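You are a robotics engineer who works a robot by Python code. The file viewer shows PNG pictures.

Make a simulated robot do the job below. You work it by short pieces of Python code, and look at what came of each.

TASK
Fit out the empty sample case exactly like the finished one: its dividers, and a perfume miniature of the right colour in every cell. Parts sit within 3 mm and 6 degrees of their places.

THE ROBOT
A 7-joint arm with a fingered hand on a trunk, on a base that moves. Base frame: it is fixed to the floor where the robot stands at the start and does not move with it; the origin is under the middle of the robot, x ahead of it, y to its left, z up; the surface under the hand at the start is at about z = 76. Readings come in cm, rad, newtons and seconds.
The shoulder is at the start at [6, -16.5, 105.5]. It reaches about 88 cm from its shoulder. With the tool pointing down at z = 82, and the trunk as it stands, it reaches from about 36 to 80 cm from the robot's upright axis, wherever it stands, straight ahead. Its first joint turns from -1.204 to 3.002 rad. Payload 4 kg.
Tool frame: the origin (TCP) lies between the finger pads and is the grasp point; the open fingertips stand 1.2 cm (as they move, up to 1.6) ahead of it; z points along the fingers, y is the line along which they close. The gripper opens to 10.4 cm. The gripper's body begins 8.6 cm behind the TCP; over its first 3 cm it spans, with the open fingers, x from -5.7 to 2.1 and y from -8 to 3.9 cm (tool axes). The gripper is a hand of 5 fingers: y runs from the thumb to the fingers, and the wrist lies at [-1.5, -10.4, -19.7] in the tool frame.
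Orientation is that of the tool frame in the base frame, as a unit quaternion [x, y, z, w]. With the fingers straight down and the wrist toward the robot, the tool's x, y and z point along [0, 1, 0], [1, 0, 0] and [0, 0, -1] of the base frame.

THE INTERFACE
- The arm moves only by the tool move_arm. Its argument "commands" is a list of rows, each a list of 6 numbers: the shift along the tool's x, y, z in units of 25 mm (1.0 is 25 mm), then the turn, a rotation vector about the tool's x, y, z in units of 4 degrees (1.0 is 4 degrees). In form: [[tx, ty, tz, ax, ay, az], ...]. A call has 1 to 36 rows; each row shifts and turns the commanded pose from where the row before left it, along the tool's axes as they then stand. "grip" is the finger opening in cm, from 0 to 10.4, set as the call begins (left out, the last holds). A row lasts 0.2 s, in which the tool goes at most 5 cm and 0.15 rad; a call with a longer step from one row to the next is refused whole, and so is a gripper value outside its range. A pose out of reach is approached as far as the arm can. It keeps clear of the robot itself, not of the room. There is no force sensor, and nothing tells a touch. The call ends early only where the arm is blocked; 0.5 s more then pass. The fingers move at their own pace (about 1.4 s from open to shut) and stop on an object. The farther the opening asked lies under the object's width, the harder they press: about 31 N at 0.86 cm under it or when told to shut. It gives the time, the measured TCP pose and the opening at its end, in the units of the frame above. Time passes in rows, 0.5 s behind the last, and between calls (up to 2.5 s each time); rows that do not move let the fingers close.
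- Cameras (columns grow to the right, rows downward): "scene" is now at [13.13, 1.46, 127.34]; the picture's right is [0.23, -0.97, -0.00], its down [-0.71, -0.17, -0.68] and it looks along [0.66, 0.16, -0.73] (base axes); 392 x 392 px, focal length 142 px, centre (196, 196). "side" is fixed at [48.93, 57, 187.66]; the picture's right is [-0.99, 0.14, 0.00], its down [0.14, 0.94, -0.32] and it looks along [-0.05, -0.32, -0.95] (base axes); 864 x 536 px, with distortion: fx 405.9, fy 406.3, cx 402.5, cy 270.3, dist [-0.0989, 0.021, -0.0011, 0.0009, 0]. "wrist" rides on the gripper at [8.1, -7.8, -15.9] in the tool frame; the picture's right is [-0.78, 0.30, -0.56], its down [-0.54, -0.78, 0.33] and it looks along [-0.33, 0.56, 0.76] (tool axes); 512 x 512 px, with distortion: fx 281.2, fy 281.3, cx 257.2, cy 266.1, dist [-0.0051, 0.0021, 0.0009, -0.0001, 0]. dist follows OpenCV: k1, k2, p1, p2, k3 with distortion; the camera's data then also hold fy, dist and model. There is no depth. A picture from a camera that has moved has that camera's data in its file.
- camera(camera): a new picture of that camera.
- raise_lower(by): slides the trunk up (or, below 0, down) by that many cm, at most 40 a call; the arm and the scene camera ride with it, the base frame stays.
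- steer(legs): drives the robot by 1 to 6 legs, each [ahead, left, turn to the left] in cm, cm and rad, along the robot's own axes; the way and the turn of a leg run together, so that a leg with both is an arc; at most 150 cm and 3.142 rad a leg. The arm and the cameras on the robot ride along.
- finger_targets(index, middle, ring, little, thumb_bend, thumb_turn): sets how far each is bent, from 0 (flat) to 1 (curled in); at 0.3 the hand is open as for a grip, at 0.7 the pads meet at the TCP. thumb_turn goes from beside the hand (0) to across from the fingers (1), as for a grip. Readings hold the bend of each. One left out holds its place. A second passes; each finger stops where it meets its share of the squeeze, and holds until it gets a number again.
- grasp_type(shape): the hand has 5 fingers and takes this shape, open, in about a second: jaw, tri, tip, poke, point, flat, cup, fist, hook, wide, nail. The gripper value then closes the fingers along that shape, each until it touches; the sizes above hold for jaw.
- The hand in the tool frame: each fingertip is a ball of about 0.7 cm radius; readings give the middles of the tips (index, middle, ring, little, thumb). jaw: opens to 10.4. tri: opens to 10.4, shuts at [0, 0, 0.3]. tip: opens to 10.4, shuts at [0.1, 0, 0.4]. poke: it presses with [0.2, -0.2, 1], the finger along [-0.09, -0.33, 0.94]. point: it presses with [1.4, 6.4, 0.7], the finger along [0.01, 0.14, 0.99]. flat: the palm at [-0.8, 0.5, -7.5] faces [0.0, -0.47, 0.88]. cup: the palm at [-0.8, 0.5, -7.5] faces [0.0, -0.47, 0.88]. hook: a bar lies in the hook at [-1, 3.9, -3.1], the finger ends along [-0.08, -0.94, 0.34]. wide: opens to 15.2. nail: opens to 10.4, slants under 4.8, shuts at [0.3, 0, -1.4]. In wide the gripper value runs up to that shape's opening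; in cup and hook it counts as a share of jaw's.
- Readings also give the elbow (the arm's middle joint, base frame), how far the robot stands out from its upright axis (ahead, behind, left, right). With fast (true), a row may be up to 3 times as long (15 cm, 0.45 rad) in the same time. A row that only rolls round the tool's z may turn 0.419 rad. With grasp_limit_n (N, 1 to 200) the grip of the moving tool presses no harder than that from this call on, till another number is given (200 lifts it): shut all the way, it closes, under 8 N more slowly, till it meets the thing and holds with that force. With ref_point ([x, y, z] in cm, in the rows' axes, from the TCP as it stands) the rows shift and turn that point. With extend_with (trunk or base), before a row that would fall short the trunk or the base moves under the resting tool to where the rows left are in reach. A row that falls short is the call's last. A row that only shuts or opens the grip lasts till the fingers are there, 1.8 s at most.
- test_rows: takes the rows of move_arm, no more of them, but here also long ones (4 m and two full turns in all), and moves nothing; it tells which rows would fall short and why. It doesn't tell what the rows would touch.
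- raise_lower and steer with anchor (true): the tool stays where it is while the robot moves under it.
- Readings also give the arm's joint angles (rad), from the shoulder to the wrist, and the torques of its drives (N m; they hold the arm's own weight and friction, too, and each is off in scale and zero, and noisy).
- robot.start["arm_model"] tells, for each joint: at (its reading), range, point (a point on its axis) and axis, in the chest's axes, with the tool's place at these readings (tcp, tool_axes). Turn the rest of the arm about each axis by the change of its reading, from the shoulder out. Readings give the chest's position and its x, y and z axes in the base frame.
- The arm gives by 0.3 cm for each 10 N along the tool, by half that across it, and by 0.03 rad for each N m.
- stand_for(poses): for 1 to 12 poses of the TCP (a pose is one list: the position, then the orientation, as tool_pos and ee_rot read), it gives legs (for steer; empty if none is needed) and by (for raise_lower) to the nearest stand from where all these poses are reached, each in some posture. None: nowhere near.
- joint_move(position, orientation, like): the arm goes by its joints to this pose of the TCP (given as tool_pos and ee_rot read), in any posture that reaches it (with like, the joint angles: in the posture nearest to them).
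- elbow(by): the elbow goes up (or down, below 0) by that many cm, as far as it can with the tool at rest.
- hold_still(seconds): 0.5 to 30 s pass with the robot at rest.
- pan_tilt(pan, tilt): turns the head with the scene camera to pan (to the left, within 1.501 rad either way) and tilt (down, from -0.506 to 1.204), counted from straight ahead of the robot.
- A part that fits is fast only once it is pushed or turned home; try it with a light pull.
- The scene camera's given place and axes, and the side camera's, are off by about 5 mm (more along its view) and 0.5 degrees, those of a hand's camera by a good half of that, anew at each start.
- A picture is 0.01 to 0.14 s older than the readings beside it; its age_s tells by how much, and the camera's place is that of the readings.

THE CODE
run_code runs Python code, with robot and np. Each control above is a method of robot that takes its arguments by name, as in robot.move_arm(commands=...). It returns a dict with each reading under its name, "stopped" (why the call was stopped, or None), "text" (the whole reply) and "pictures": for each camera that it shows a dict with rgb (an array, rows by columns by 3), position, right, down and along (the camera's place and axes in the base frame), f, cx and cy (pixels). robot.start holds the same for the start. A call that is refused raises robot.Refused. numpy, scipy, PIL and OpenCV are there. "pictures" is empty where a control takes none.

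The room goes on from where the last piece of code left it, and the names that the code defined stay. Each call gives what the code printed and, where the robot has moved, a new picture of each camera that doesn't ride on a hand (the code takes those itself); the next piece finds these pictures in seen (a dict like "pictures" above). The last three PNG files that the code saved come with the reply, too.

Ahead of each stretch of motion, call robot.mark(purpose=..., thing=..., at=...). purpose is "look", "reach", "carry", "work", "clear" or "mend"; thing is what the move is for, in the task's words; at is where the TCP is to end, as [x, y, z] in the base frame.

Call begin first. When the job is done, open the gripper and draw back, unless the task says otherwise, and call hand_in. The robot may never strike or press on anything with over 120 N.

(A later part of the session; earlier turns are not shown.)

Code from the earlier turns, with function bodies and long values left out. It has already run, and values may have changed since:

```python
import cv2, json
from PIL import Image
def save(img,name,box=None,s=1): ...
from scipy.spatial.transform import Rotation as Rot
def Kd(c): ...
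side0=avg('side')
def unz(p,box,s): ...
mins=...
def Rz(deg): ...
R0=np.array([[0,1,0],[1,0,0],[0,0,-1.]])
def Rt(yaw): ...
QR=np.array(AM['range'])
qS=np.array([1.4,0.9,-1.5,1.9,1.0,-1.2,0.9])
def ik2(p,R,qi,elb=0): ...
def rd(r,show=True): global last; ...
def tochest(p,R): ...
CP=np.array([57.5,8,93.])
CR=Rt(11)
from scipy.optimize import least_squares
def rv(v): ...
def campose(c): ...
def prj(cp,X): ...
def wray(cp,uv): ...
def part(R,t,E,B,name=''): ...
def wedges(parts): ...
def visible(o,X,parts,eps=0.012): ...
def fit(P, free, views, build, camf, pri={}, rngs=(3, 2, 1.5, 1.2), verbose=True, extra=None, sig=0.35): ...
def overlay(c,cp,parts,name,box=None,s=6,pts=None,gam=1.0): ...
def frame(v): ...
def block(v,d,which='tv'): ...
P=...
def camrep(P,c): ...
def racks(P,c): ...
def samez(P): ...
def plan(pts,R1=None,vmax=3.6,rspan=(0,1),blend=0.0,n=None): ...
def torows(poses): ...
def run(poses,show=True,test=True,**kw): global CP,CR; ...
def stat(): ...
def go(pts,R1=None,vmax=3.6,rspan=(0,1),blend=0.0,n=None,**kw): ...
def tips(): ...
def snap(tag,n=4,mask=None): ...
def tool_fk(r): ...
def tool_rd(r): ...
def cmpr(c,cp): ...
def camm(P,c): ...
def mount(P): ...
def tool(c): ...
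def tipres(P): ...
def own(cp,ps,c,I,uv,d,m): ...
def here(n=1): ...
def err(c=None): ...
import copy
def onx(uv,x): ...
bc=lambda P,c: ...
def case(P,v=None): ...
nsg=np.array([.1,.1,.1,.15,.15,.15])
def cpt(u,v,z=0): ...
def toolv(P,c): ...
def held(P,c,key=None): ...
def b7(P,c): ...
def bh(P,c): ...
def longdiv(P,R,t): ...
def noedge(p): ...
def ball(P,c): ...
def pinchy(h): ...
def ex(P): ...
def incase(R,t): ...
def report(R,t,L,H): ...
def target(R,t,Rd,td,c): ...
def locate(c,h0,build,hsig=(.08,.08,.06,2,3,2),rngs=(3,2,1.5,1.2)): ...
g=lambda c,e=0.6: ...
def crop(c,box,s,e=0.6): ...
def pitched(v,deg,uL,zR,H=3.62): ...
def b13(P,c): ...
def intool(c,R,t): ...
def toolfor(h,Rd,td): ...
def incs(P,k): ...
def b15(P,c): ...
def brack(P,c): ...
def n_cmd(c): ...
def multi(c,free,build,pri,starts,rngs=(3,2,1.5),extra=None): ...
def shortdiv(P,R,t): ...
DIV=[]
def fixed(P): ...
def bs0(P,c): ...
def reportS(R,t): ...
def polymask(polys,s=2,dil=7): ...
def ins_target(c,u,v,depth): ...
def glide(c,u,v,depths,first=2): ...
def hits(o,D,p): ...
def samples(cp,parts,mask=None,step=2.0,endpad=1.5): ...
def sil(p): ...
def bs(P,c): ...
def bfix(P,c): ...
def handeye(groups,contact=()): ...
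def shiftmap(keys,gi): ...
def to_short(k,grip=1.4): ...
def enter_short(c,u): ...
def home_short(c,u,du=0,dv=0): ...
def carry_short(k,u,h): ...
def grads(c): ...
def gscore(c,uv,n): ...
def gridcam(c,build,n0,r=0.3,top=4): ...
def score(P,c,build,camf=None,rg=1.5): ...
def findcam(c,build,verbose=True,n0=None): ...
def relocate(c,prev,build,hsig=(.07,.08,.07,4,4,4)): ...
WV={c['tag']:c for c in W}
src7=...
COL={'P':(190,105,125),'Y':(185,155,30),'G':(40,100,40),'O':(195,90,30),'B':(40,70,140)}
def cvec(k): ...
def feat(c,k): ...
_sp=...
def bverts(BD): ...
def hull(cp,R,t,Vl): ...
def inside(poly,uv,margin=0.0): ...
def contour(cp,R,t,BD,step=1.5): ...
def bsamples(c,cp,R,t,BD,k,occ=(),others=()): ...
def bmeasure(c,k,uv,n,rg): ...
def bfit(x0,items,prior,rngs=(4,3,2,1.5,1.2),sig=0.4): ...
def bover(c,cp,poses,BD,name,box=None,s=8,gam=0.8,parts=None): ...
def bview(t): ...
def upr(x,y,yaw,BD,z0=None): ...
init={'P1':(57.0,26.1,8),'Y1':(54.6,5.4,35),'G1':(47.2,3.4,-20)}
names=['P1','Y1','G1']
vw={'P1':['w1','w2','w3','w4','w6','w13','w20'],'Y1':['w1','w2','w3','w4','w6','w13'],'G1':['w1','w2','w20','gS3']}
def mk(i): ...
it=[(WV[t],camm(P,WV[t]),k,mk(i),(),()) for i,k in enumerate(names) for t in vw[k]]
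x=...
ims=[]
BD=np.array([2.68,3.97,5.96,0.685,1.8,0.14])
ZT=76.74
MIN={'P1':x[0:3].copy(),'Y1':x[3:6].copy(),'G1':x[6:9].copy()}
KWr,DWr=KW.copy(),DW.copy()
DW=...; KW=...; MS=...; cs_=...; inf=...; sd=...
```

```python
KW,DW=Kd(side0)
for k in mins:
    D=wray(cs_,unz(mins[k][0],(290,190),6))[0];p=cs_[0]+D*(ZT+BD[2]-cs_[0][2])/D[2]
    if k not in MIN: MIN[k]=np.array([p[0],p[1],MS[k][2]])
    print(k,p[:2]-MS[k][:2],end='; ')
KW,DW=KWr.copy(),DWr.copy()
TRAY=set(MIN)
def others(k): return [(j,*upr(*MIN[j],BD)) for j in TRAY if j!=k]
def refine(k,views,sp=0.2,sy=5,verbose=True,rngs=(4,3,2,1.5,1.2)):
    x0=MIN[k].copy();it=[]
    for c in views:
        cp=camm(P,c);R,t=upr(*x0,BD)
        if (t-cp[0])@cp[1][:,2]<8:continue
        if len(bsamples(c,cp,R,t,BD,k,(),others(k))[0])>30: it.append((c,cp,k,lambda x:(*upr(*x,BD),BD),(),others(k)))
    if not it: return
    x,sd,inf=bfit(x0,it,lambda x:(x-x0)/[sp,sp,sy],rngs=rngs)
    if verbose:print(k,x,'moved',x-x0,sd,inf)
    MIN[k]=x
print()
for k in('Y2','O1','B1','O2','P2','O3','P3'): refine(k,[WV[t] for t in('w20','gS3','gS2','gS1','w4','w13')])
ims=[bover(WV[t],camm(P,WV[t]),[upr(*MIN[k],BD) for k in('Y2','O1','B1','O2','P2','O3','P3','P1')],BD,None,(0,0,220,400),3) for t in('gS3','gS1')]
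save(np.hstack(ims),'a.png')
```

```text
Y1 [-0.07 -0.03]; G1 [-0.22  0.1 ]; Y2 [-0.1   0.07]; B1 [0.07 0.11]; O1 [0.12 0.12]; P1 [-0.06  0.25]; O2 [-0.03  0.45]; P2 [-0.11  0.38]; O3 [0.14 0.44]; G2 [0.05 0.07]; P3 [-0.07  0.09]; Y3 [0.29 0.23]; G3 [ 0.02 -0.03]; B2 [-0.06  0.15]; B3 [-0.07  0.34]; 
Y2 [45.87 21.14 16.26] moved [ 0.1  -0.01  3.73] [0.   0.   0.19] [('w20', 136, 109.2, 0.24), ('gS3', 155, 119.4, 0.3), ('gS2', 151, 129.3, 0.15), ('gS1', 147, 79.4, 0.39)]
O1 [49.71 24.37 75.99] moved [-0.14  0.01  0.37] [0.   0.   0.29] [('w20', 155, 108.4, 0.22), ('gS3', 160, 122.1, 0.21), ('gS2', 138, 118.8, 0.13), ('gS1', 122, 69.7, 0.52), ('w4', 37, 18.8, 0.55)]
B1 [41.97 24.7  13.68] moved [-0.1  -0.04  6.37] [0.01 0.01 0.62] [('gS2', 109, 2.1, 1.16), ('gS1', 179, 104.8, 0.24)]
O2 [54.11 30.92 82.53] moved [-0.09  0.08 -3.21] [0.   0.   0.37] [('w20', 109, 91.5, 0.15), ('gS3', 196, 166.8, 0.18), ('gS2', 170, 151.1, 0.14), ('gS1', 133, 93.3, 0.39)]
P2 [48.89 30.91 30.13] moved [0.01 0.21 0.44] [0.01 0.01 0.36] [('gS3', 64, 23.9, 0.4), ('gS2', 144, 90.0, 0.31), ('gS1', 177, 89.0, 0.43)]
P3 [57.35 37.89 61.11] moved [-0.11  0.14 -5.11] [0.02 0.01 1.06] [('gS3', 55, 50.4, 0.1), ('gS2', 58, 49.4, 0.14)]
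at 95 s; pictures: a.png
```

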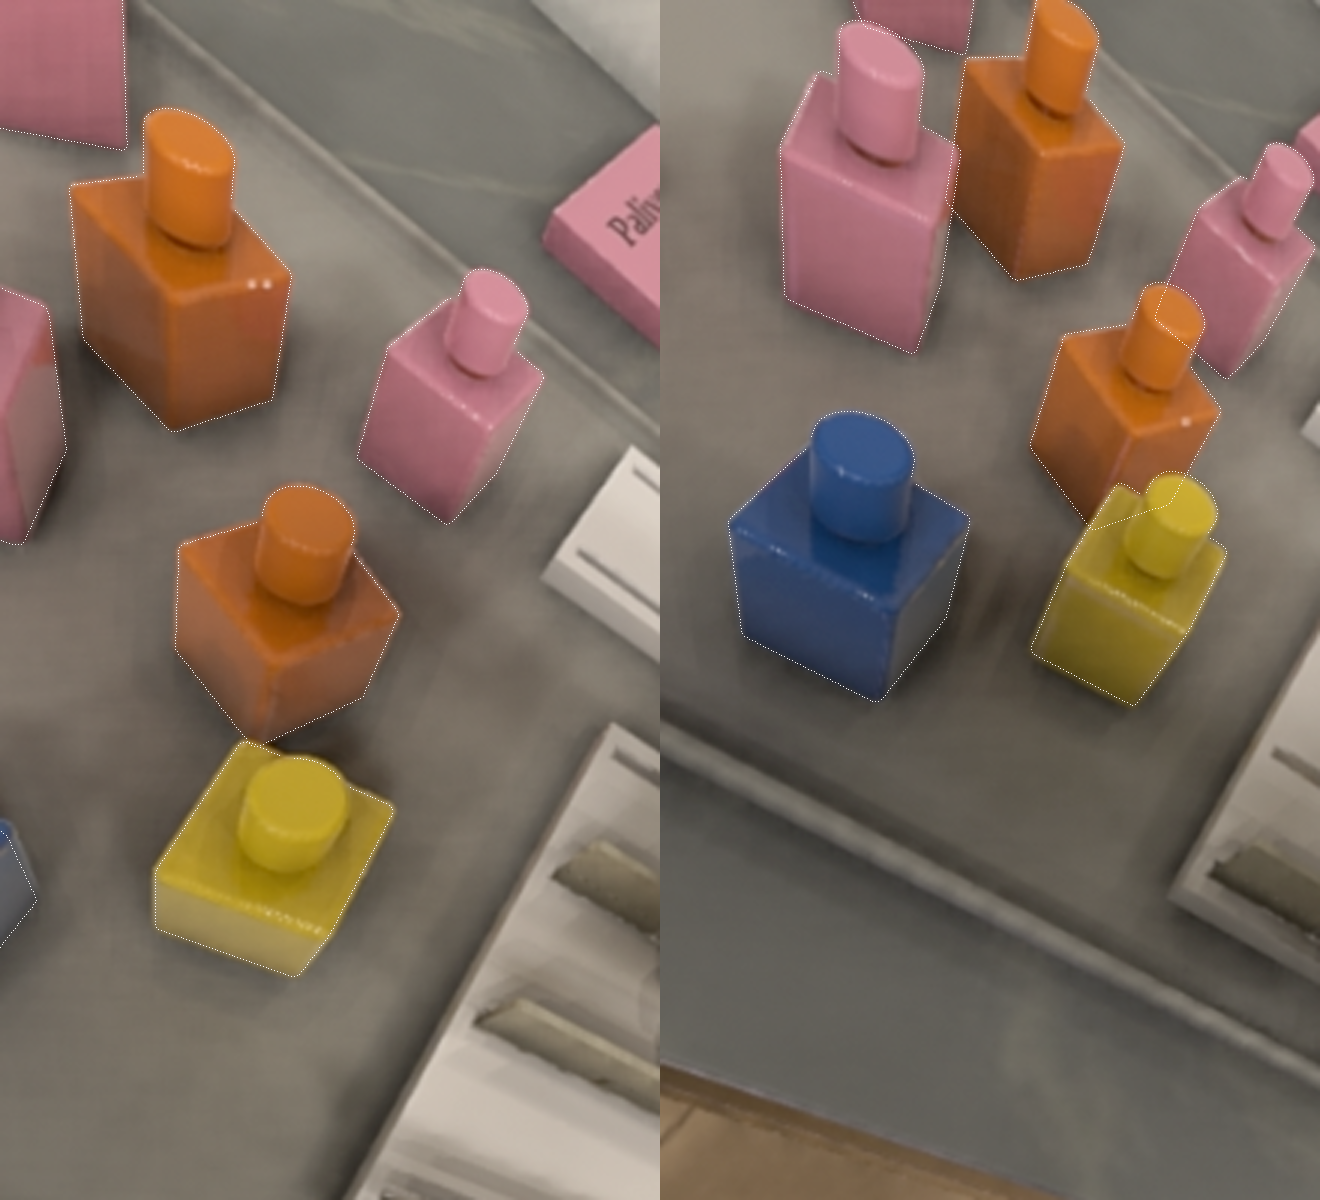

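```python
import itertools
WANT={(2,1):'P',(1,1):'Y',(0,1):'B',(-1,1):'G',(-2,1):'O',(2,0):'G',(1,0):'O',(0,0):'P',(-1,0):'P',(-2,0):'Y',(2,-1):'B',(1,-1):'B',(0,-1):'O',(-1,-1):'Y',(-2,-1):'G'}
ORDER=[(i,j) for i in(-2,-1,0,1,2) for j in(-1,0,1)]
def fingerpts(w):
    yi=w/2+0.7;ch=[[((.12,yi,.42),.7),((.3,yi+1.3,-.33),.82),((.5,yi+2.25,-2.6),.85)],[((0,-yi,.33),.82),((0,-yi-.9,-1.7),.92),((0,-yi-2,-4),1.1)]];out=[]
    for c in ch:
        for (a,ra),(b,rb) in zip(c[:-1],c[1:]):
            for s in np.linspace(0,1,8):out.append(np.r_[np.array(a)*(1-s)+np.array(b)*s,ra*(1-s)+rb*s])
    return np.array(out)
def clear(p,R,w,caps):
    F=fingerpts(w);X=F[:,:3]@R.T+p;best=9
    for cx,cy,zt in caps:
        dr=np.maximum(np.hypot(X[:,0]-cx,X[:,1]-cy)-0.7,0);dz=np.maximum(X[:,2]-zt,0)
        best=min(best,(np.hypot(dr,dz)-F[:,3]).min())
    return best
ZG=ZT+BD[2]-0.42
def pickopts(k,left):
    o=[]
    for m in range(-1,2):
        yw=MIN[k][2]%90+45+90*m
        if 8<=yw<=(112 if MIN[k][1]<36 else 104):
            o.append((min(clear(np.r_[MIN[k][:2],ZG],Rt(yw),2.5,[(*MIN[j][:2],ZT+BD[2]) for j in left if j!=k]),1.2)-abs(yw-58)/300,yw))
    return max(o) if o else (-9,0)
cols={c:[k for k in MIN if k[0]==c] for c in 'GYOPB'}
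from functools import lru_cache
@lru_cache(None)
def po(k,left): return pickopts(k,left)
res=[]
for perm in itertools.product(*[list(itertools.permutations(cols[c])) for c in 'GYOPB']):
    q={c:list(p) for c,p in zip('GYOPB',perm)};left=set(MIN);seq=[];
    for cell in ORDER:
        k=q[WANT[cell]].pop(0);near=tuple(sorted(j for j in left if np.linalg.norm(MIN[j][:2]-MIN[k][:2])<7.5));seq.append((k,*po(k,near)));left.remove(k)
    ys=[MIN[s[0]][1] for s in seq]
    res.append((min(s[1] for s in seq)+0.02*np.mean([s[1] for s in seq])+0.1*np.corrcoef(ys,range(15))[0,1],seq))
res.sort(key=lambda r:-r[0]);SEQ=res[0][1]
BASE=np.array([0.6,3.9,105.6]);HD=20.1
for cell,(k,cl,yw) in zip(ORDER,SEQ):
    q,e=ik2(*tochest(np.r_[MIN[k][:2],ZG+6],Rt(yw)),qS)
    print(cell,k,MIN[k],round(cl,2),round(yw),'margin',np.minimum(q-QR[:,0],QR[:,1]-q).min().round(2),round(e,2))
caps=[(*cpt(3.1*i,3.1*j)[:2],83.14) for i in(-1,0,1) for j in(-1,0,1) if (i,j)!=(0,0) and (i<0 or (i==0 and j<0))]
for d in(-12,-6,0,6,12): print(d,[round(clear(np.r_[cpt(0,0)[:2],82.72],Rt(58+d),w,caps),2) for w in(1.2,2.0,2.5)])
```

```text
(-2, -1) G1 [ 47.15   3.39 -20.89] 1.09 24 margin 0.11 0.0
(-2, 0) Y1 [54.41  5.43 50.15] 1.08 95 margin 0.77 0.0
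(-2, 1) O2 [54.11 30.92 82.53] 1.13 38 margin 0.56 0.0
(-1, -1) Y2 [45.87 21.14 16.26] 0.97 61 margin 0.43 0.0
(-1, 0) P1 [57.09 26.19  8.28] 1.18 53 margin 0.74 0.0
(-1, 1) G3 [42.7  42.43 80.08] 0.96 35 margin 0.36 0.0
(0, -1) O1 [49.71 24.37 75.99] 1.11 31 margin 0.43 0.0
(0, 0) P2 [48.89 30.91 30.13] 1.14 75 margin 0.78 0.0
(0, 1) B1 [41.97 24.7  13.68] 1.2 59 margin 0.39 0.0
(1, -1) B2 [47.72 43.89 37.52] 1.12 83 margin 0.43 0.0
(1, 0) O3 [43.83 34.1  21.59] 1.17 67 margin 0.69 0.0
(1, 1) Y3 [37.61 41.88  9.41] 1.19 54 margin 0.42 0.0
(2, -1) B3 [56.04 44.7   3.39] 1.17 48 margin 0.32 0.0
(2, 0) G2 [37.98 37.65 43.8 ] 1.1 89 margin 0.62 0.0
(2, 1) P3 [57.35 37.89 61.11] 1.06 16 margin 0.41 0.0
-12 [np.float64(0.47), np.float64(0.45), np.float64(0.43)]
-6 [np.float64(0.72), np.float64(0.65), np.float64(0.43)]
0 [np.float64(0.69), np.float64(0.62), np.float64(0.41)]
6 [np.float64(0.52), np.float64(0.42), np.float64(0.4)]
12 [np.float64(0.36), np.float64(0.21), np.float64(0.15)]
at 95 s; pictures: none, as the robot has not moved
```

```python
src8=r'''
CN={'G':'green','Y':'yellow','O':'orange','P':'pink','B':'blue'}
def nm(k): return CN[k[0]]+' perfume miniature'
def hpose(h): return rv(np.radians([h[4],h[5],0]))@Rz(h[3]),np.array(h[:3])
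def bheld(c,h):
    p,Rl=toolv(P,c);R,t=hpose(h);A=Rl@R0.T
    return A@R,p+A@t
def toolforb(h,Rd,td):
    R,t=hpose(h);Rl=Rd@(R0.T@R).T
    return td-Rl@(R0.T@t),Rl
def handmask(c,k):
    return MCAP
def fith(c,k,h0,hsig,starts,occ=(),oth=(),rngs=(4,3,2,1.5,1.2)):
    cp=camm(P,c);best=None;h0=np.array(h0,float)
    for s in starts:
        x,sd,inf=bfit(h0+s,[(c,cp,k,lambda x:(*bheld(c,x),BD),occ,oth)],lambda x:(x-h0)/hsig,rngs=rngs)
        sc=inf[0][2]/inf[0][1]-0.01*(((x-h0)/hsig)**2).sum() if inf else -9
        if best is None or sc>best[0]:best=(sc,x,sd,inf)
    print('  h',best[1],'sd',best[2],best[3])
    return best[1]
PINCH=np.array([0.0,0.08])
def reach_min(k,yw,lead=None,up=3.2):
    G=np.r_[MIN[k][:2],ZG]-Rt(yw)@np.array([PINCH[1],PINCH[0],0])
    robot.mark(purpose='reach',thing=nm(k),at=list(G))
    zt=86.3
    pts=[np.r_[CP[:2],zt],np.r_[G[:2],zt],G]
    go(pts,Rt(yw),vmax=4.2,blend=[1.8,1.7],rspan=(0.08,0.88),**({'grip':lead} if lead else {}))
    c=snap('g'+k,mask=MCAPO);P['n_'+c['tag']]=n_cmd(c)*0.6
    p,Rl=toolv(P,c);A=R0@Rl.T;R,t=upr(*MIN[k],BD);w=np.degrees(Rot.from_matrix(A@Rz(yw)).as_rotvec())
    h0=np.r_[A@(t-p),MIN[k][2]-yw+w[2],w[0],w[1]]
    h=fith(c,k,h0,np.array([.25,.25,.06,6,.3,.3]),[np.zeros(6)],oth=others(k))
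    bover(c,camm(P,c),[bheld(c,h)],BD,'a.png',(175,270,300,380),9)
    return c,h
'''
exec(src8)
MCAPO=polymask([[(484,600),(500,560),(550,500),(640,430),(720,425),(1024,640),(1024,1024),(870,1024),(820,900),(740,810),(695,722),(600,762),(560,765),(525,740),(472,715),(457,685),(468,655),(500,652),(540,665),(555,630),(550,600),(515,612),(495,612)]],dil=3)
robot.mark(purpose='clear',thing='short divider',at=list(CP+[0,0,2.2]))
run([(CP+[0,0,z],CR) for z in(0.08,0.1,0.6,1.5,2.3)],grip=1.1,test=False,show=False)
k,_,yw=SEQ[0]
c,h=reach_min(k,yw,lead=2.3);tips()
```

```text
t 101.2 cmd [47.18  3.32 82.28] dev [-0.07  0.    0.03] drot [0.16 0.03 0.22] open 2.12 stop None q [0.995, 1.178, -1.077, 2.412, 0.82, -1.395, 1.108] chest z 105.63
  h [ -0.02   0.16   0.38 -45.2   -0.23   0.1 ] sd [0.05 0.04 0.06 1.84 0.28 0.29] [('gG1', 79, 32.2, 0.2)]
tips [0.09, 1.8, 0.36] [-0.87, -0.46, -4.69] [0.0, -1.95, 0.32] bend [0.6, 0.93, 0.95, 0.96, 0.62, 1.0]
at 101 s; pictures: scene, side, a.png
```

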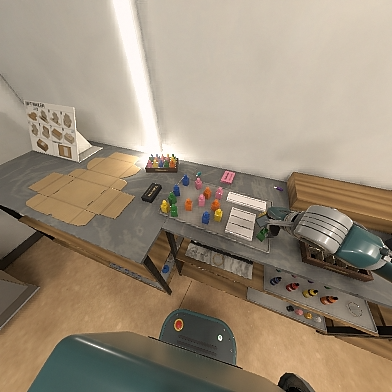

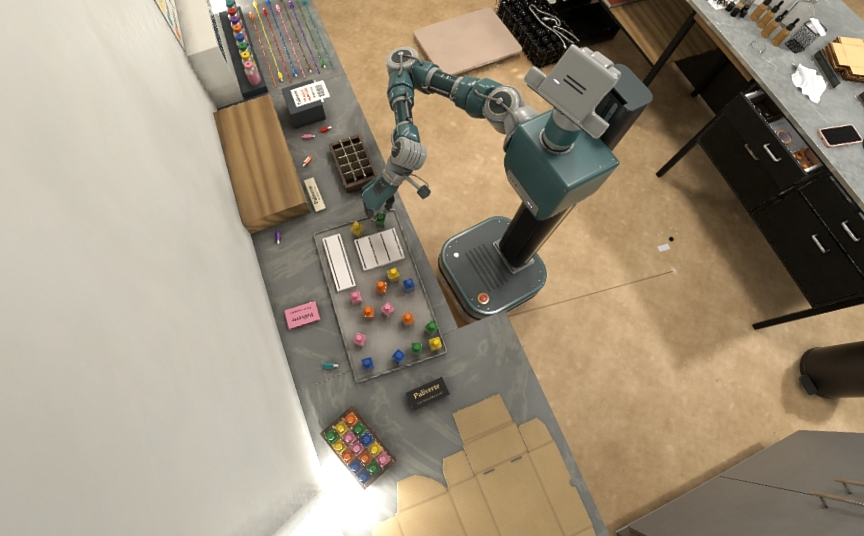

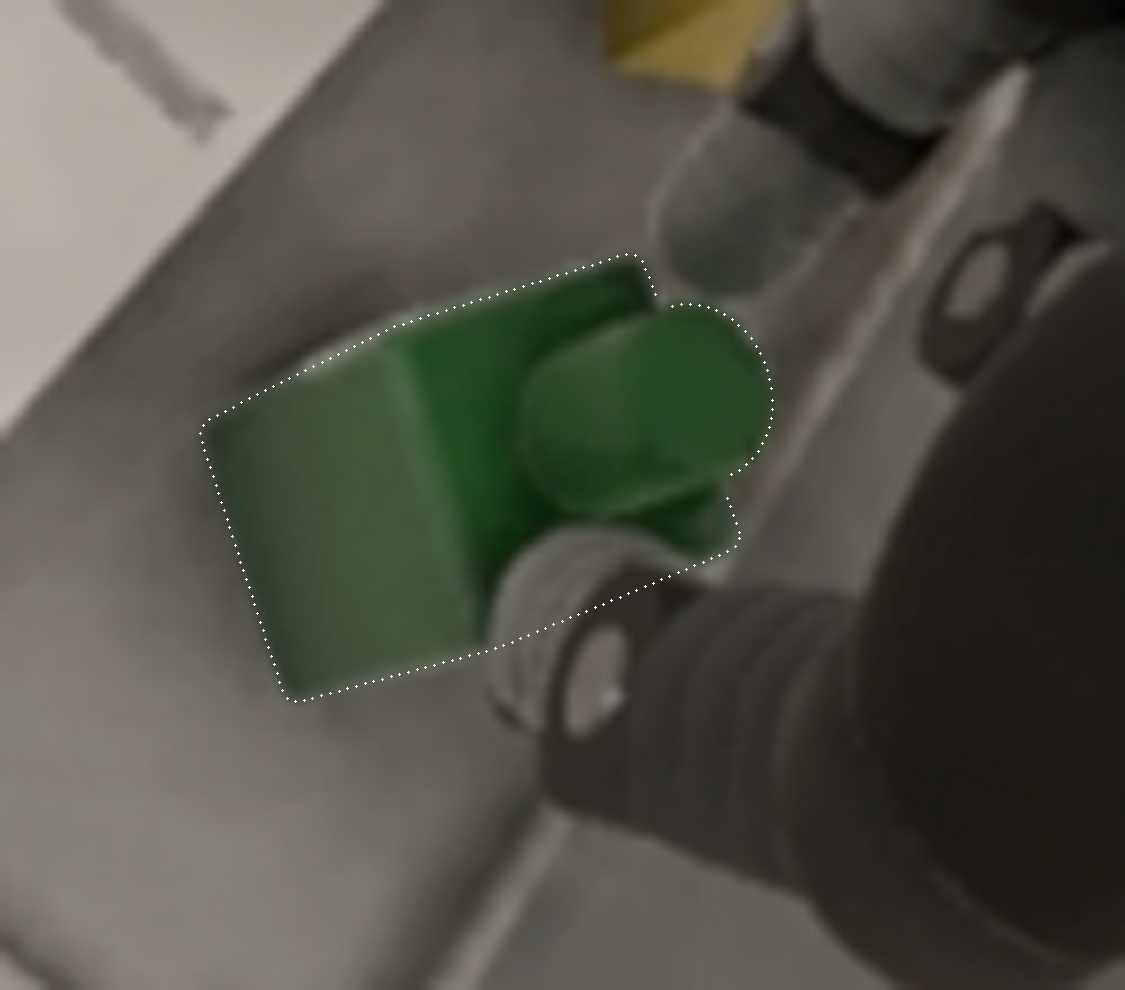

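```python
MCAP=polymask([[(486,604),(500,566),(550,505),(640,430),(720,425),(1024,640),(1024,1024),(870,1024),(820,900),(740,810),(695,712),(600,745),(560,750),(528,725),(476,700),(462,672),(472,645),(500,641),(540,655),(555,630),(550,600),(520,616),(495,614)]],dil=3)
def grasp_min(k,h,lim=6):
    d=np.array([h[1]-PINCH[1],h[0]-PINCH[0],0]);d=np.where(np.abs(d)>0.06,d,0)
    if np.abs(d).max()>0.2:
        run([(CP+CR@d,CR)],test=False,show=False);d=d*0
    run([(CP+CR@d,CR)]*2,grip=0,grasp_limit_n=lim,test=False,show=False);print('open',last['opening']);tips()
    c=snap('c'+k,mask=MCAP);P['n_'+c['tag']]=n_cmd(c)*0.6
    h2=fith(c,k,np.r_[PINCH,h[2:]],np.array([.15,.15,.04,6,2,2]),[np.zeros(6)],oth=others(k))
    bover(c,camm(P,c),[bheld(c,h2)],BD,'a.png',(175,270,300,380),9)
    return c,h2
c,h=grasp_min(k,h)
```

```text
open 1.06
tips [0.01, 1.08, 0.41] [-1.0, -0.41, -5.37] [0.05, -1.31, 0.34] bend [0.67, 0.97, 0.99, 1.0, 0.65, 1.0]
  h [ -0.08   0.06   0.38 -43.53   0.12   0.28] sd [0.07 0.06 0.04 2.16 0.96 1.05] [('cG1', 80, 27.7, 0.22)]
at 103 s; pictures: scene, side, a.png
```

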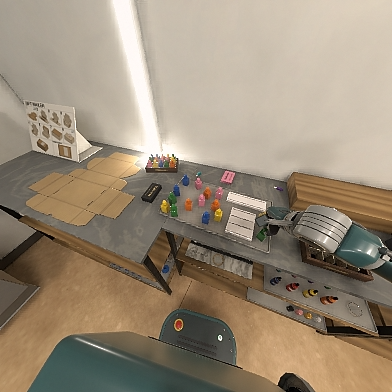

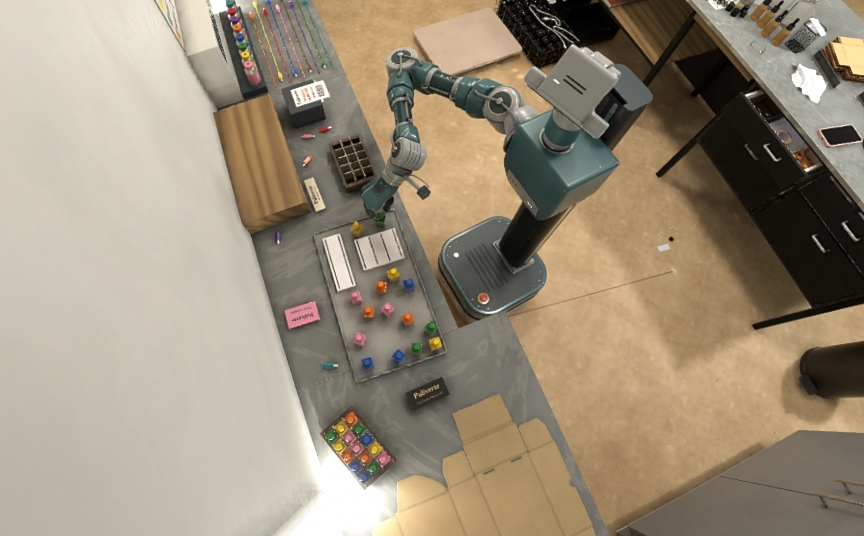

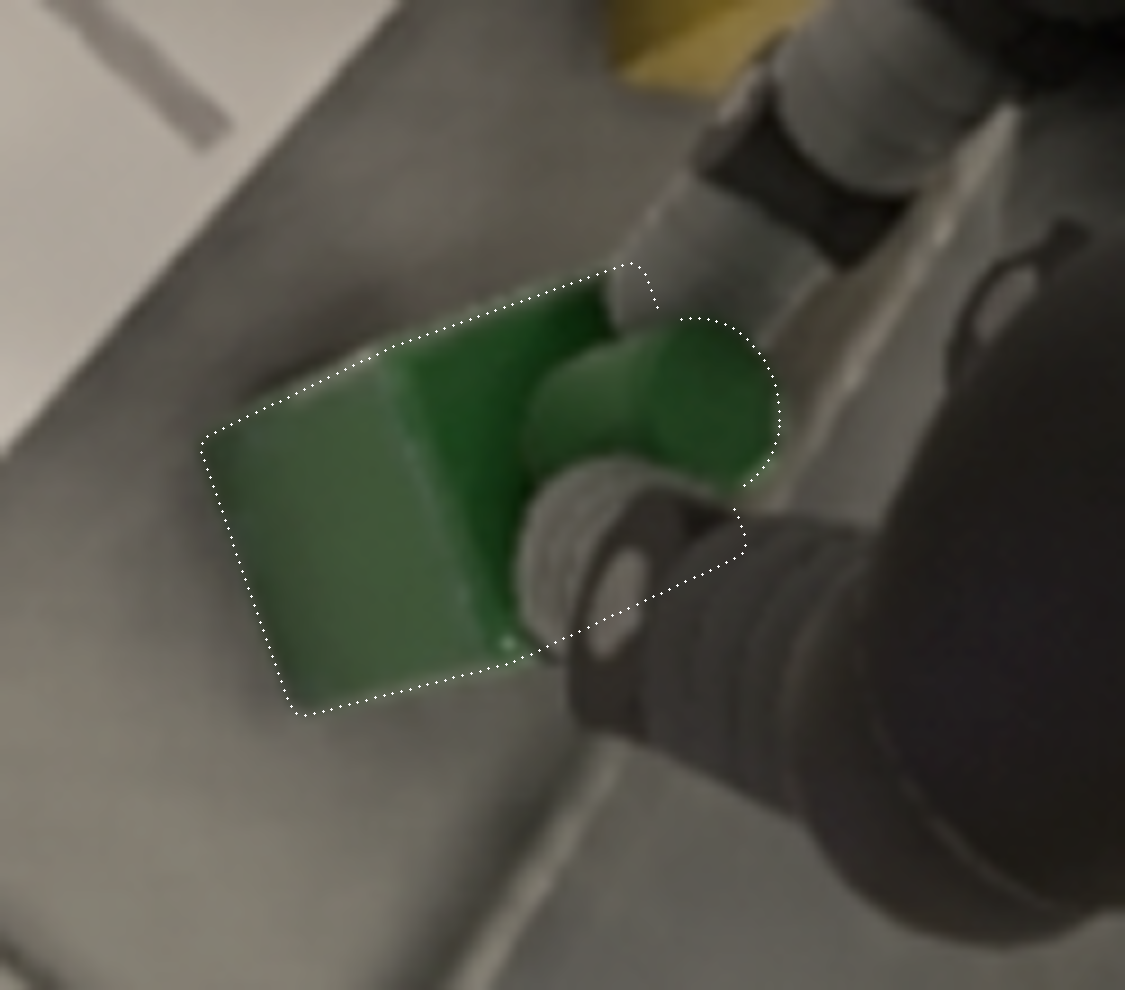

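```python
src9=r'''
PLACED={}
ZF=-2.3
def cellpt(cell,zb): return cpt(3.1*cell[0],3.1*cell[1],zb+BD[2])
def placed_poses(): return [(k,frame(P['case'])[0],cellpt(cell,ZF)) for cell,k in PLACED.items()]
def placed_parts():
    a=BD[0]/2;out=[]
    for k,R,t in placed_poses():
        out.append(part(R,t,np.zeros((0,2,3)),[[(-a,-a,-BD[2]),(a,a,BD[1]-BD[2])],[(-.62,-.62,-2),(.62,.62,0)]]))
    return out
def heldbox(c,h):
    a=BD[0]/2+.1
    return part(*bheld(c,h),np.zeros((0,2,3)),[[(-a,-a,-BD[2]-.1),(a,a,BD[1]-BD[2]+.1)],[(-.8,-.8,-2),(.8,.8,0.1)]])
def celld(h):
    """wanted orientation of the miniature: square to the case, the one nearest to the pinch across the diagonal"""
    m=np.round((58+h[3]-P['case'][3])/90)
    return Rz(P['case'][3]+90*m)
def segdist(p,a,b):
    s=np.clip((p-a)@(b-a)/((b-a)@(b-a)),0,1);return np.linalg.norm(a+s*(b-a)-p)
def breport(c,h,cell):
    R,t=bheld(c,h);Rc,tc=frame(P['case']);Rd=celld(h)
    b=Rc.T@(t+R@[0,0,-BD[2]]-cpt(3.1*cell[0],3.1*cell[1],0));tt=Rc.T@(t-cpt(3.1*cell[0],3.1*cell[1],0))
    w=np.degrees(Rc.T@Rot.from_matrix(R@Rd.T).as_rotvec())
    print('  foot in cell',b,'cap',tt,'rot',w);return b,w
def look_case(tag,k,cell,h,hsig,starts):
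    c=snap(tag,mask=MCAP);c['h']=h
    b=lambda P,c:fixed(P)+placed_parts()+[heldbox(c,c['h'])]
    findcam(c,b)
    oth=[o for o in placed_poses()]
    h2=fith(c,k,h,np.array(hsig),starts,occ=fixed(P),oth=oth);c['h']=h2
    fit(P,['n_'+tag],[c],b,camm,pri={'n_'+tag:(0,nsg*2)},rngs=(1.2,),verbose=False)
    c['bw']=breport(c,h2,cell)
    bover(c,camm(P,c),[bheld(c,h2)],BD,'a.png',(165,255,305,395),8,0.7,parts=b(P,c))
    return c,h2
def carry_min(k,cell,h):
    TRAY.discard(k)
    pn,Rn=toolforb(h,celld(h),cellpt(cell,1.32+0.6))
    robot.mark(purpose='carry',thing=nm(k),at=list(pn-[0,0,4.22]))
    obs=[MIN[j][:2] for j in TRAY]+[t[:2] for _,_,t in placed_poses()]
    a,b=CP[:2],pn[:2];e=(a-b)/np.linalg.norm(a-b)
    near0=any(segdist(o,a,b)<3.6 for o in [MIN[j][:2] for j in TRAY])
    near1=any(segdist(t[:2],a,b+e*0.01)<2.9 for _,_,t in placed_poses())
    z0=89.4 if near0 else 87.6;z1=89.8 if near1 else 88.0
    pts=[np.r_[a,z0],np.r_[b,z1],pn] if near1 else [np.r_[a,z0],np.r_[b+e*3.5,z1],pn]
    go(pts,Rn,vmax=3.8,blend=[0.9 if near0 else 3.0,1.2 if near1 else 2.5],rspan=(0.15,0.9))
    print('open',last['opening'])
    return look_case('h'+k,k,cell,h,[.1,.1,.05,5,4,4],[np.r_[0,0,0,0,a_,b_] for a_,b_ in((0,0),(3,0),(-3,0),(0,3),(0,-3))])
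'''
exec(src9)
P['case'][3]-=0.45;Rc,tc=frame(P['case'])
cell=ORDER[0]
c,h=carry_min(k,cell,h)
save(c['rgb'],'b.png',None,2)
```

```text
t 105.7 cmd [ 57.52 -23.83  86.96] dev [ 0.04 -0.04 -0.04] drot [ 0.1  -0.06 -0.2 ] open 1.06 stop None q [1.021, 1.7, -1.047, 1.677, 2.061, -1.031, -0.761] chest z 105.32
open 1.06
  cam score 341 [-0.23 -0.07  0.02  0.32  0.05 -0.08] tool-cmd [-0.16 -0.13 -0.02]
  h [ -0.09   0.05   0.39 -43.59   0.9    0.84] sd [0.05 0.03 0.05 1.53 0.51 0.58] [('hG1', 81, 54.5, 0.22)]
  foot in cell [-0.06  0.27  1.91] cap [-0.11  0.19  7.87] rot [ 0.77 -0.49 -0.2 ]
at 106 s; pictures: scene, side, a.png, b.png
```

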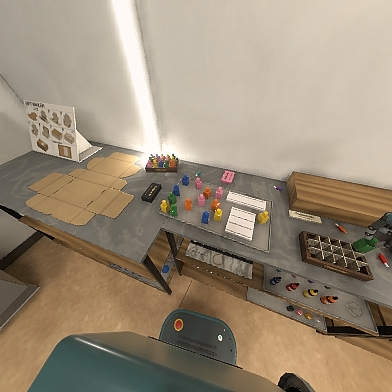

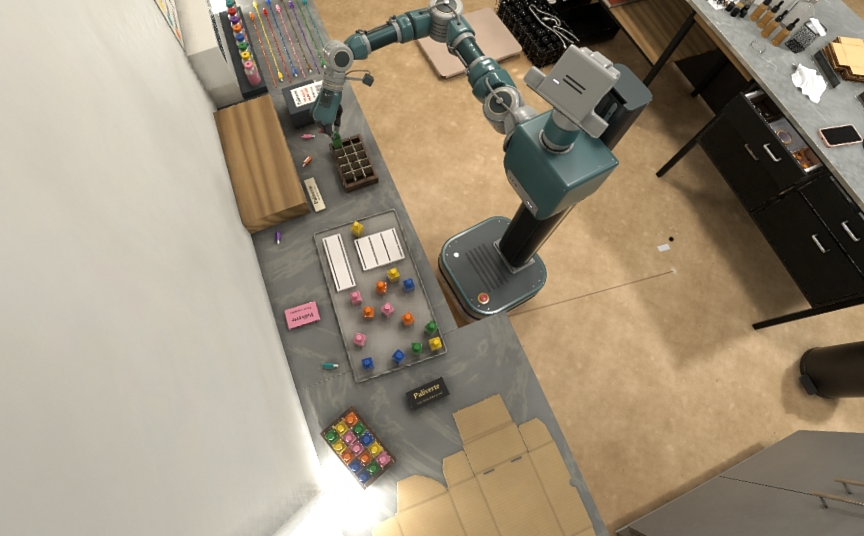

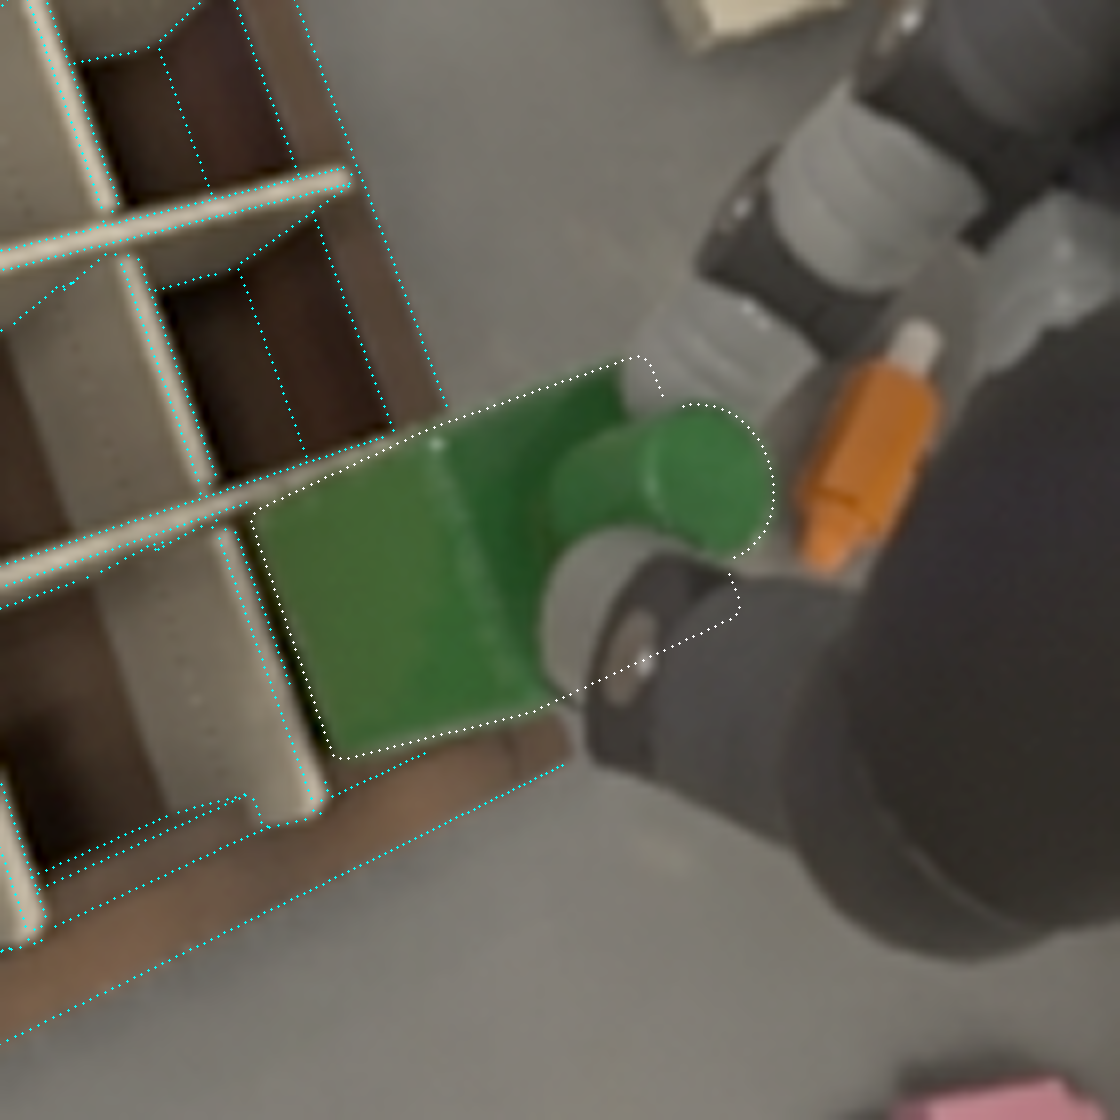

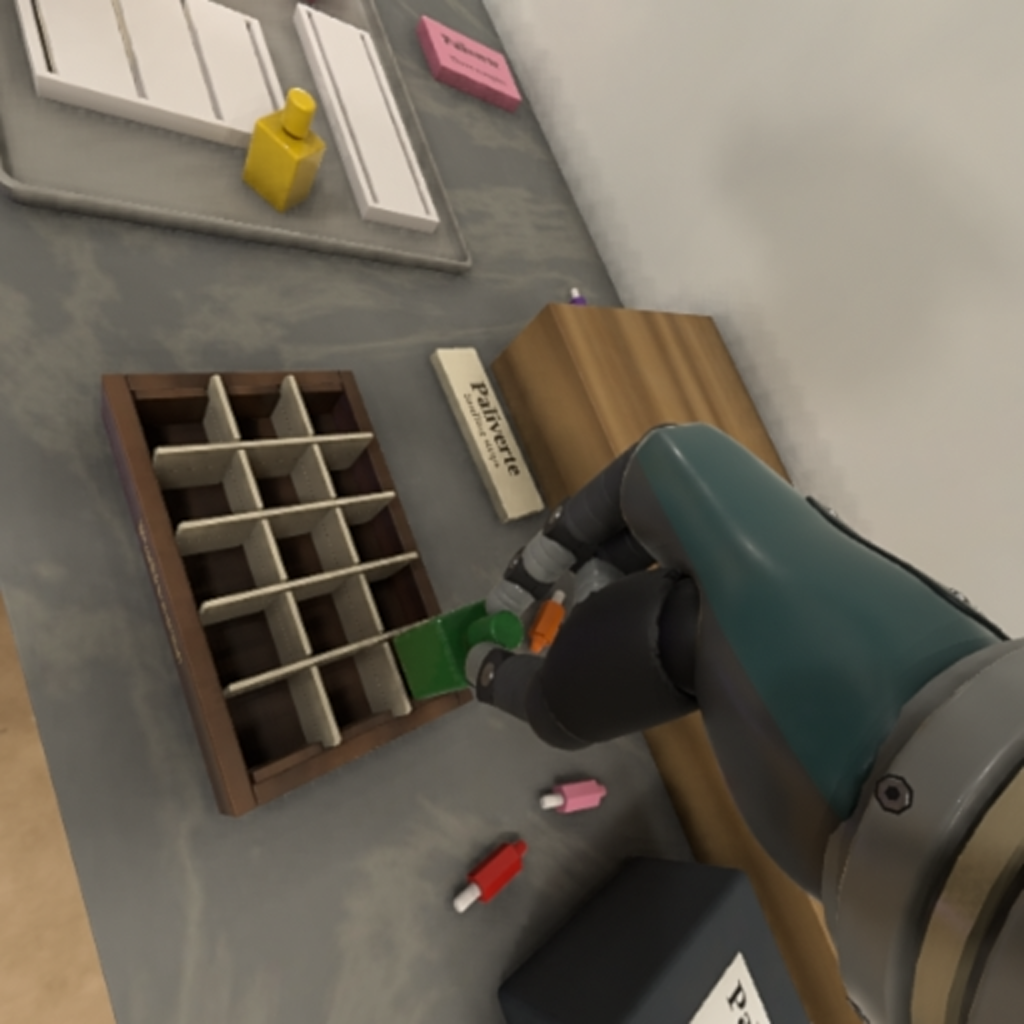

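```python
bb=lambda P,c:fixed(P)+placed_parts()+[heldbox(c,c['h'])]
nomv={'L1':[0,1.55,1.32,0,0,0],'L2':[0,-1.55,1.32,0,0,0],**{d:[u,0,1.32,90,0,0] for d,u in zip(DIV,(-4.65,-1.55,1.55,4.65))}}
def fitdivs(c,zfree=False,verbose=True):
    fr=['n_'+c['tag']]+[(k_,[0,1]+([2] if zfree else [])) for k_ in('L1','L2')]+[(k_,[0,1,3]+([2] if zfree else [])) for k_ in DIV]
    fit(P,fr,[c],bb,camm,pri={'n_'+c['tag']:(0,nsg*2),**{k_:(np.array(v,float),np.array([.08,.06,.3,2,1,1])) for k_,v in nomv.items()}},rngs=(1.5,1.2),verbose=verbose)
Q=copy.deepcopy(P);fitdivs(c,True);P.update(Q);fitdivs(c)
h=fith(c,k,h,np.array([.1,.1,.05,5,4,4]),[np.zeros(6)],occ=fixed(P));c['h']=h;c['bw']=breport(c,h,cell)
overlay(c,camm(P,c),bb(P,c),'a.png',(40,175,250,415),6,gam=0.7);
```

```text
[('hG1', 1567, 0.23)]
  n_hG1 [-0.274, -0.093, -0.005, 0.39, -0.107, -0.081] +- [0.043, 0.043, 0.027, 0.158, 0.167, 0.07]
  L1 [0.039, 1.59, 1.274, -0.052, -0.041, -0.07] +- [0.032, 0.031, 0.101]
  L2 [-0.005, -1.506, 1.287, 0.0, -0.507, 0.0] +- [0.035, 0.039, 0.088]
  D1 [-4.67, 0.011, 1.403, 89.388, 0.0, 0.0] +- [0.02, 0.058, 0.194, 0.278]
  D2 [-1.579, 0.022, 1.393, 88.843, 0.0, 0.0] +- [0.029, 0.052, 0.165, 0.155]
  D3 [1.518, 0.011, 1.377, 88.688, 0.0, 0.0] +- [0.035, 0.05, 0.171, 0.113]
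  D4 [4.61, -0.0, 1.342, 88.811, 0.0, 0.0] +- [0.04, 0.04, 0.184, 0.091]
[('hG1', 1558, 0.22)]
  n_hG1 [-0.269, -0.102, -0.006, 0.423, -0.093, -0.063] +- [0.042, 0.041, 0.026, 0.151, 0.166, 0.069]
  L1 [0.025, 1.613, 1.343, -0.052, -0.041, -0.07] +- [0.038, 0.009]
  L2 [-0.024, -1.493, 1.32, 0.0, -0.507, 0.0] +- [0.027, 0.011]
  D1 [-4.668, 0.01, 1.32, 89.341, 0.0, 0.0] +- [0.011, 0.057, 0.194]
  D2 [-1.566, 0.012, 1.32, 88.808, 0.0, 0.0] +- [0.01, 0.045, 0.161]
  D3 [1.534, -0.002, 1.32, 88.668, 0.0, 0.0] +- [0.01, 0.041, 0.168]
  D4 [4.62, -0.007, 1.32, 88.801, 0.0, 0.0] +- [0.011, 0.029, 0.179]
  h [ -0.09   0.05   0.39 -43.47   0.96   0.83] sd [0.05 0.03 0.05 1.54 0.51 0.58] [('hG1', 81, 54.4, 0.21)]
  foot in cell [-0.06  0.28  1.91] cap [-0.12  0.2   7.87] rot [ 0.7  -0.58 -0.08]
at 106 s; pictures: a.png
```

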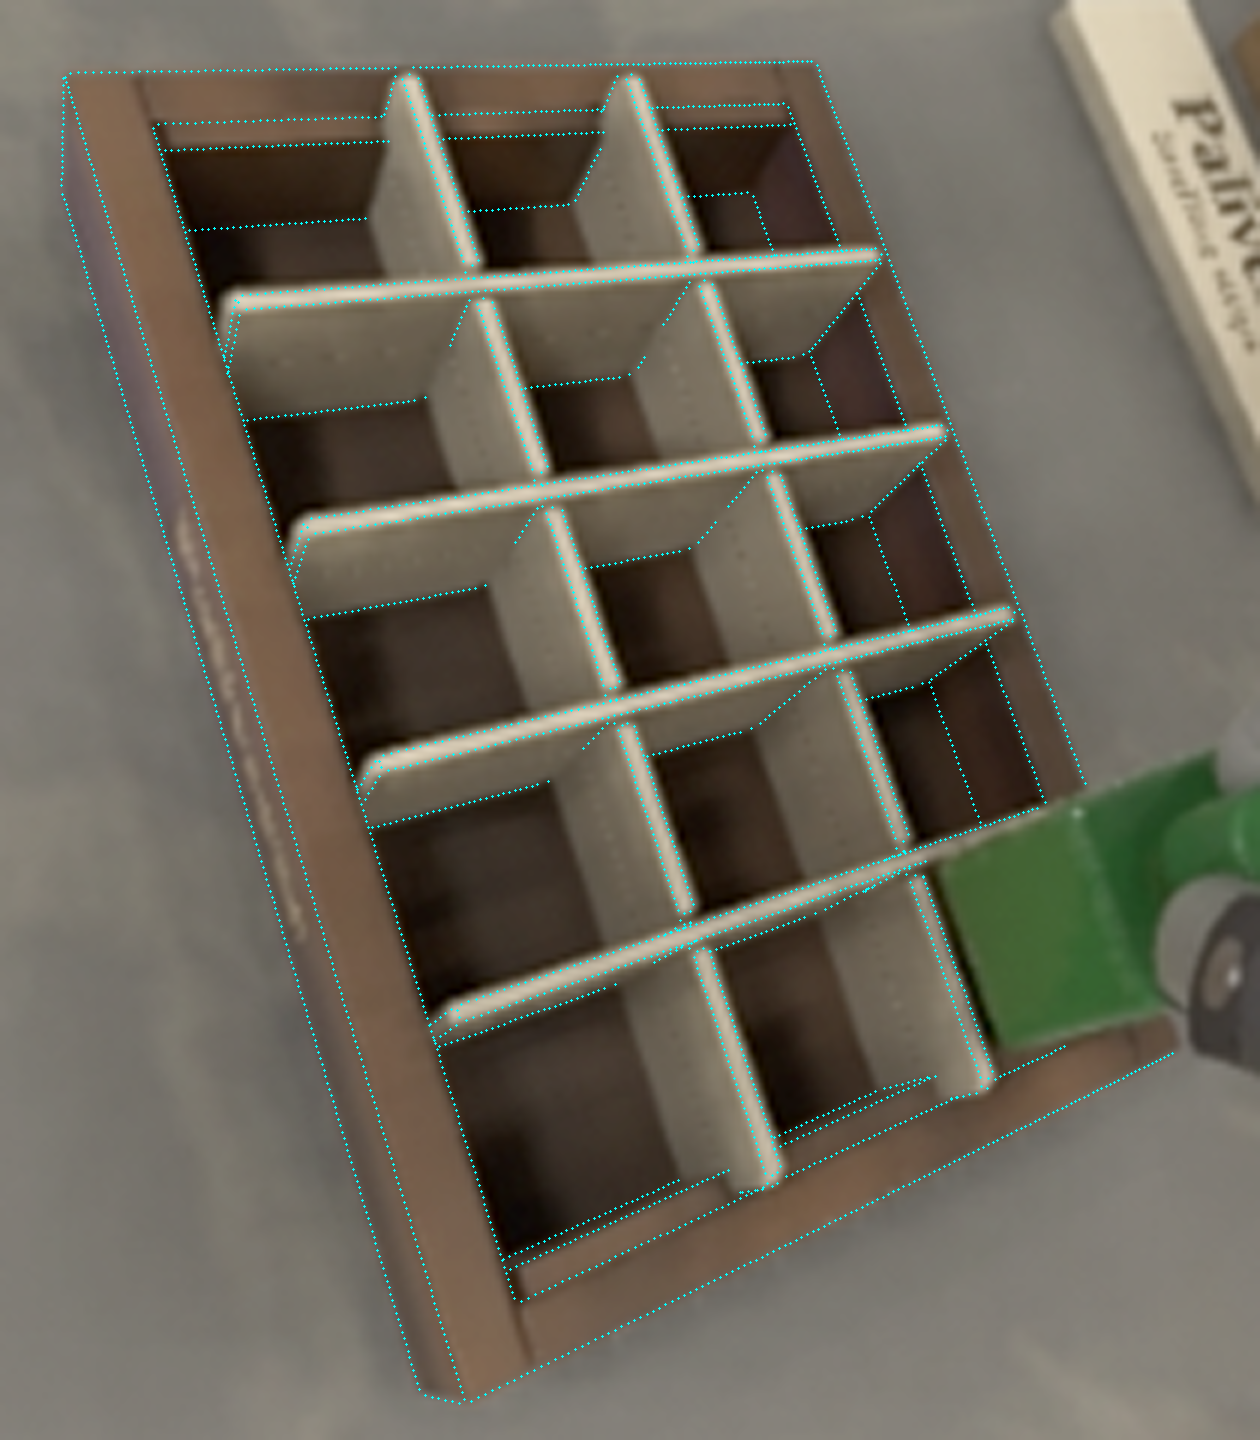

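```python
src10=r'''
def cellgeo(cell):
    i,j=cell;v0=3.1*j
    us=[-7.65-.1]+[P[d][0]+v0/np.tan(np.radians(P[d][3])) for d in DIV]+[7.65+.1];vs=[-4.55-.1,P['L2'][1],P['L1'][1],4.55+.1]
    cu=(us[i+2]+us[i+3])/2;cv=(vs[j+1]+vs[j+2])/2
    eu=cu if abs(i)<2 else (us[1]-1.66 if i<0 else us[4]+1.66)
    ev=cv if j==0 else (vs[1]-1.66 if j<0 else vs[2]+1.66)
    return np.array([cu,cv]),np.array([eu,ev])
def celld(h):
    m=np.round((58+h[3]-P['case'][3])/90)
    return Rz(P['case'][3]-0.5+90*m)
def breport(c,h,cell):
    R,t=bheld(c,h);Rc,tc=frame(P['case']);Rd=celld(h);cc,ee=cellgeo(cell)
    b=Rc.T@(t+R@[0,0,-BD[2]]-cpt(*cc,0));tt=Rc.T@(t-cpt(*cc,0))
    w=np.degrees(Rc.T@Rot.from_matrix(R@Rd.T).as_rotvec())
    print('  foot in cell',b,'cap',tt,'rot',w,'entry offset',ee-cc);return b,w
def lower(c,h,way,**kw):
    """way: list of (uv, foot height over the rim)"""
    R,t=bheld(c,h);Rd=celld(h);T=[target(R,t,Rd,cpt(uv[0],uv[1],z+BD[2]),c) for uv,z in way]
    w=np.linalg.norm(Rot.from_matrix(CR.T@T[0][1]).as_rotvec())
    if w>0.13:T=[((CP+T[0][0])/2,CR@rv(Rot.from_matrix(CR.T@T[0][1]).as_rotvec()/2))]+T
    return run(T,test=False,show=False,**kw)
HS=[.06,.06,.05,4,3,3];ST=[np.r_[0,0,0,0,a_,b_] for a_,b_ in((0,0),(3,0),(-3,0),(0,3),(0,-3))]
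'''
exec(src10)
cc,ee=cellgeo(cell);print(cc,ee)
lower(c,h,[(ee,1.75),(ee,1.45),(ee,1.0),((ee+cc)/2,0.6),(cc,0.25)])
c,h=look_case('i'+k,k,cell,h,HS,ST[:1])
```

```text
[-6.23 -3.07] [-6.36 -3.15]
  cam score 353 [-0.19 -0.16 -0.01  0.41 -0.14 -0.22] tool-cmd [-0.08 -0.19 -0.03]
  h [ -0.1    0.09   0.38 -43.78   2.33   0.74] sd [0.04 0.03 0.04 1.66 1.73 1.48] [('iG1', 57, 34.1, 0.13)]
  foot in cell [0.05 0.03 0.23] cap [-0.04 -0.06  6.19] rot [ 0.88 -0.91  0.09] entry offset [-0.14 -0.08]
at 107 s; pictures: scene, side, a.png
```

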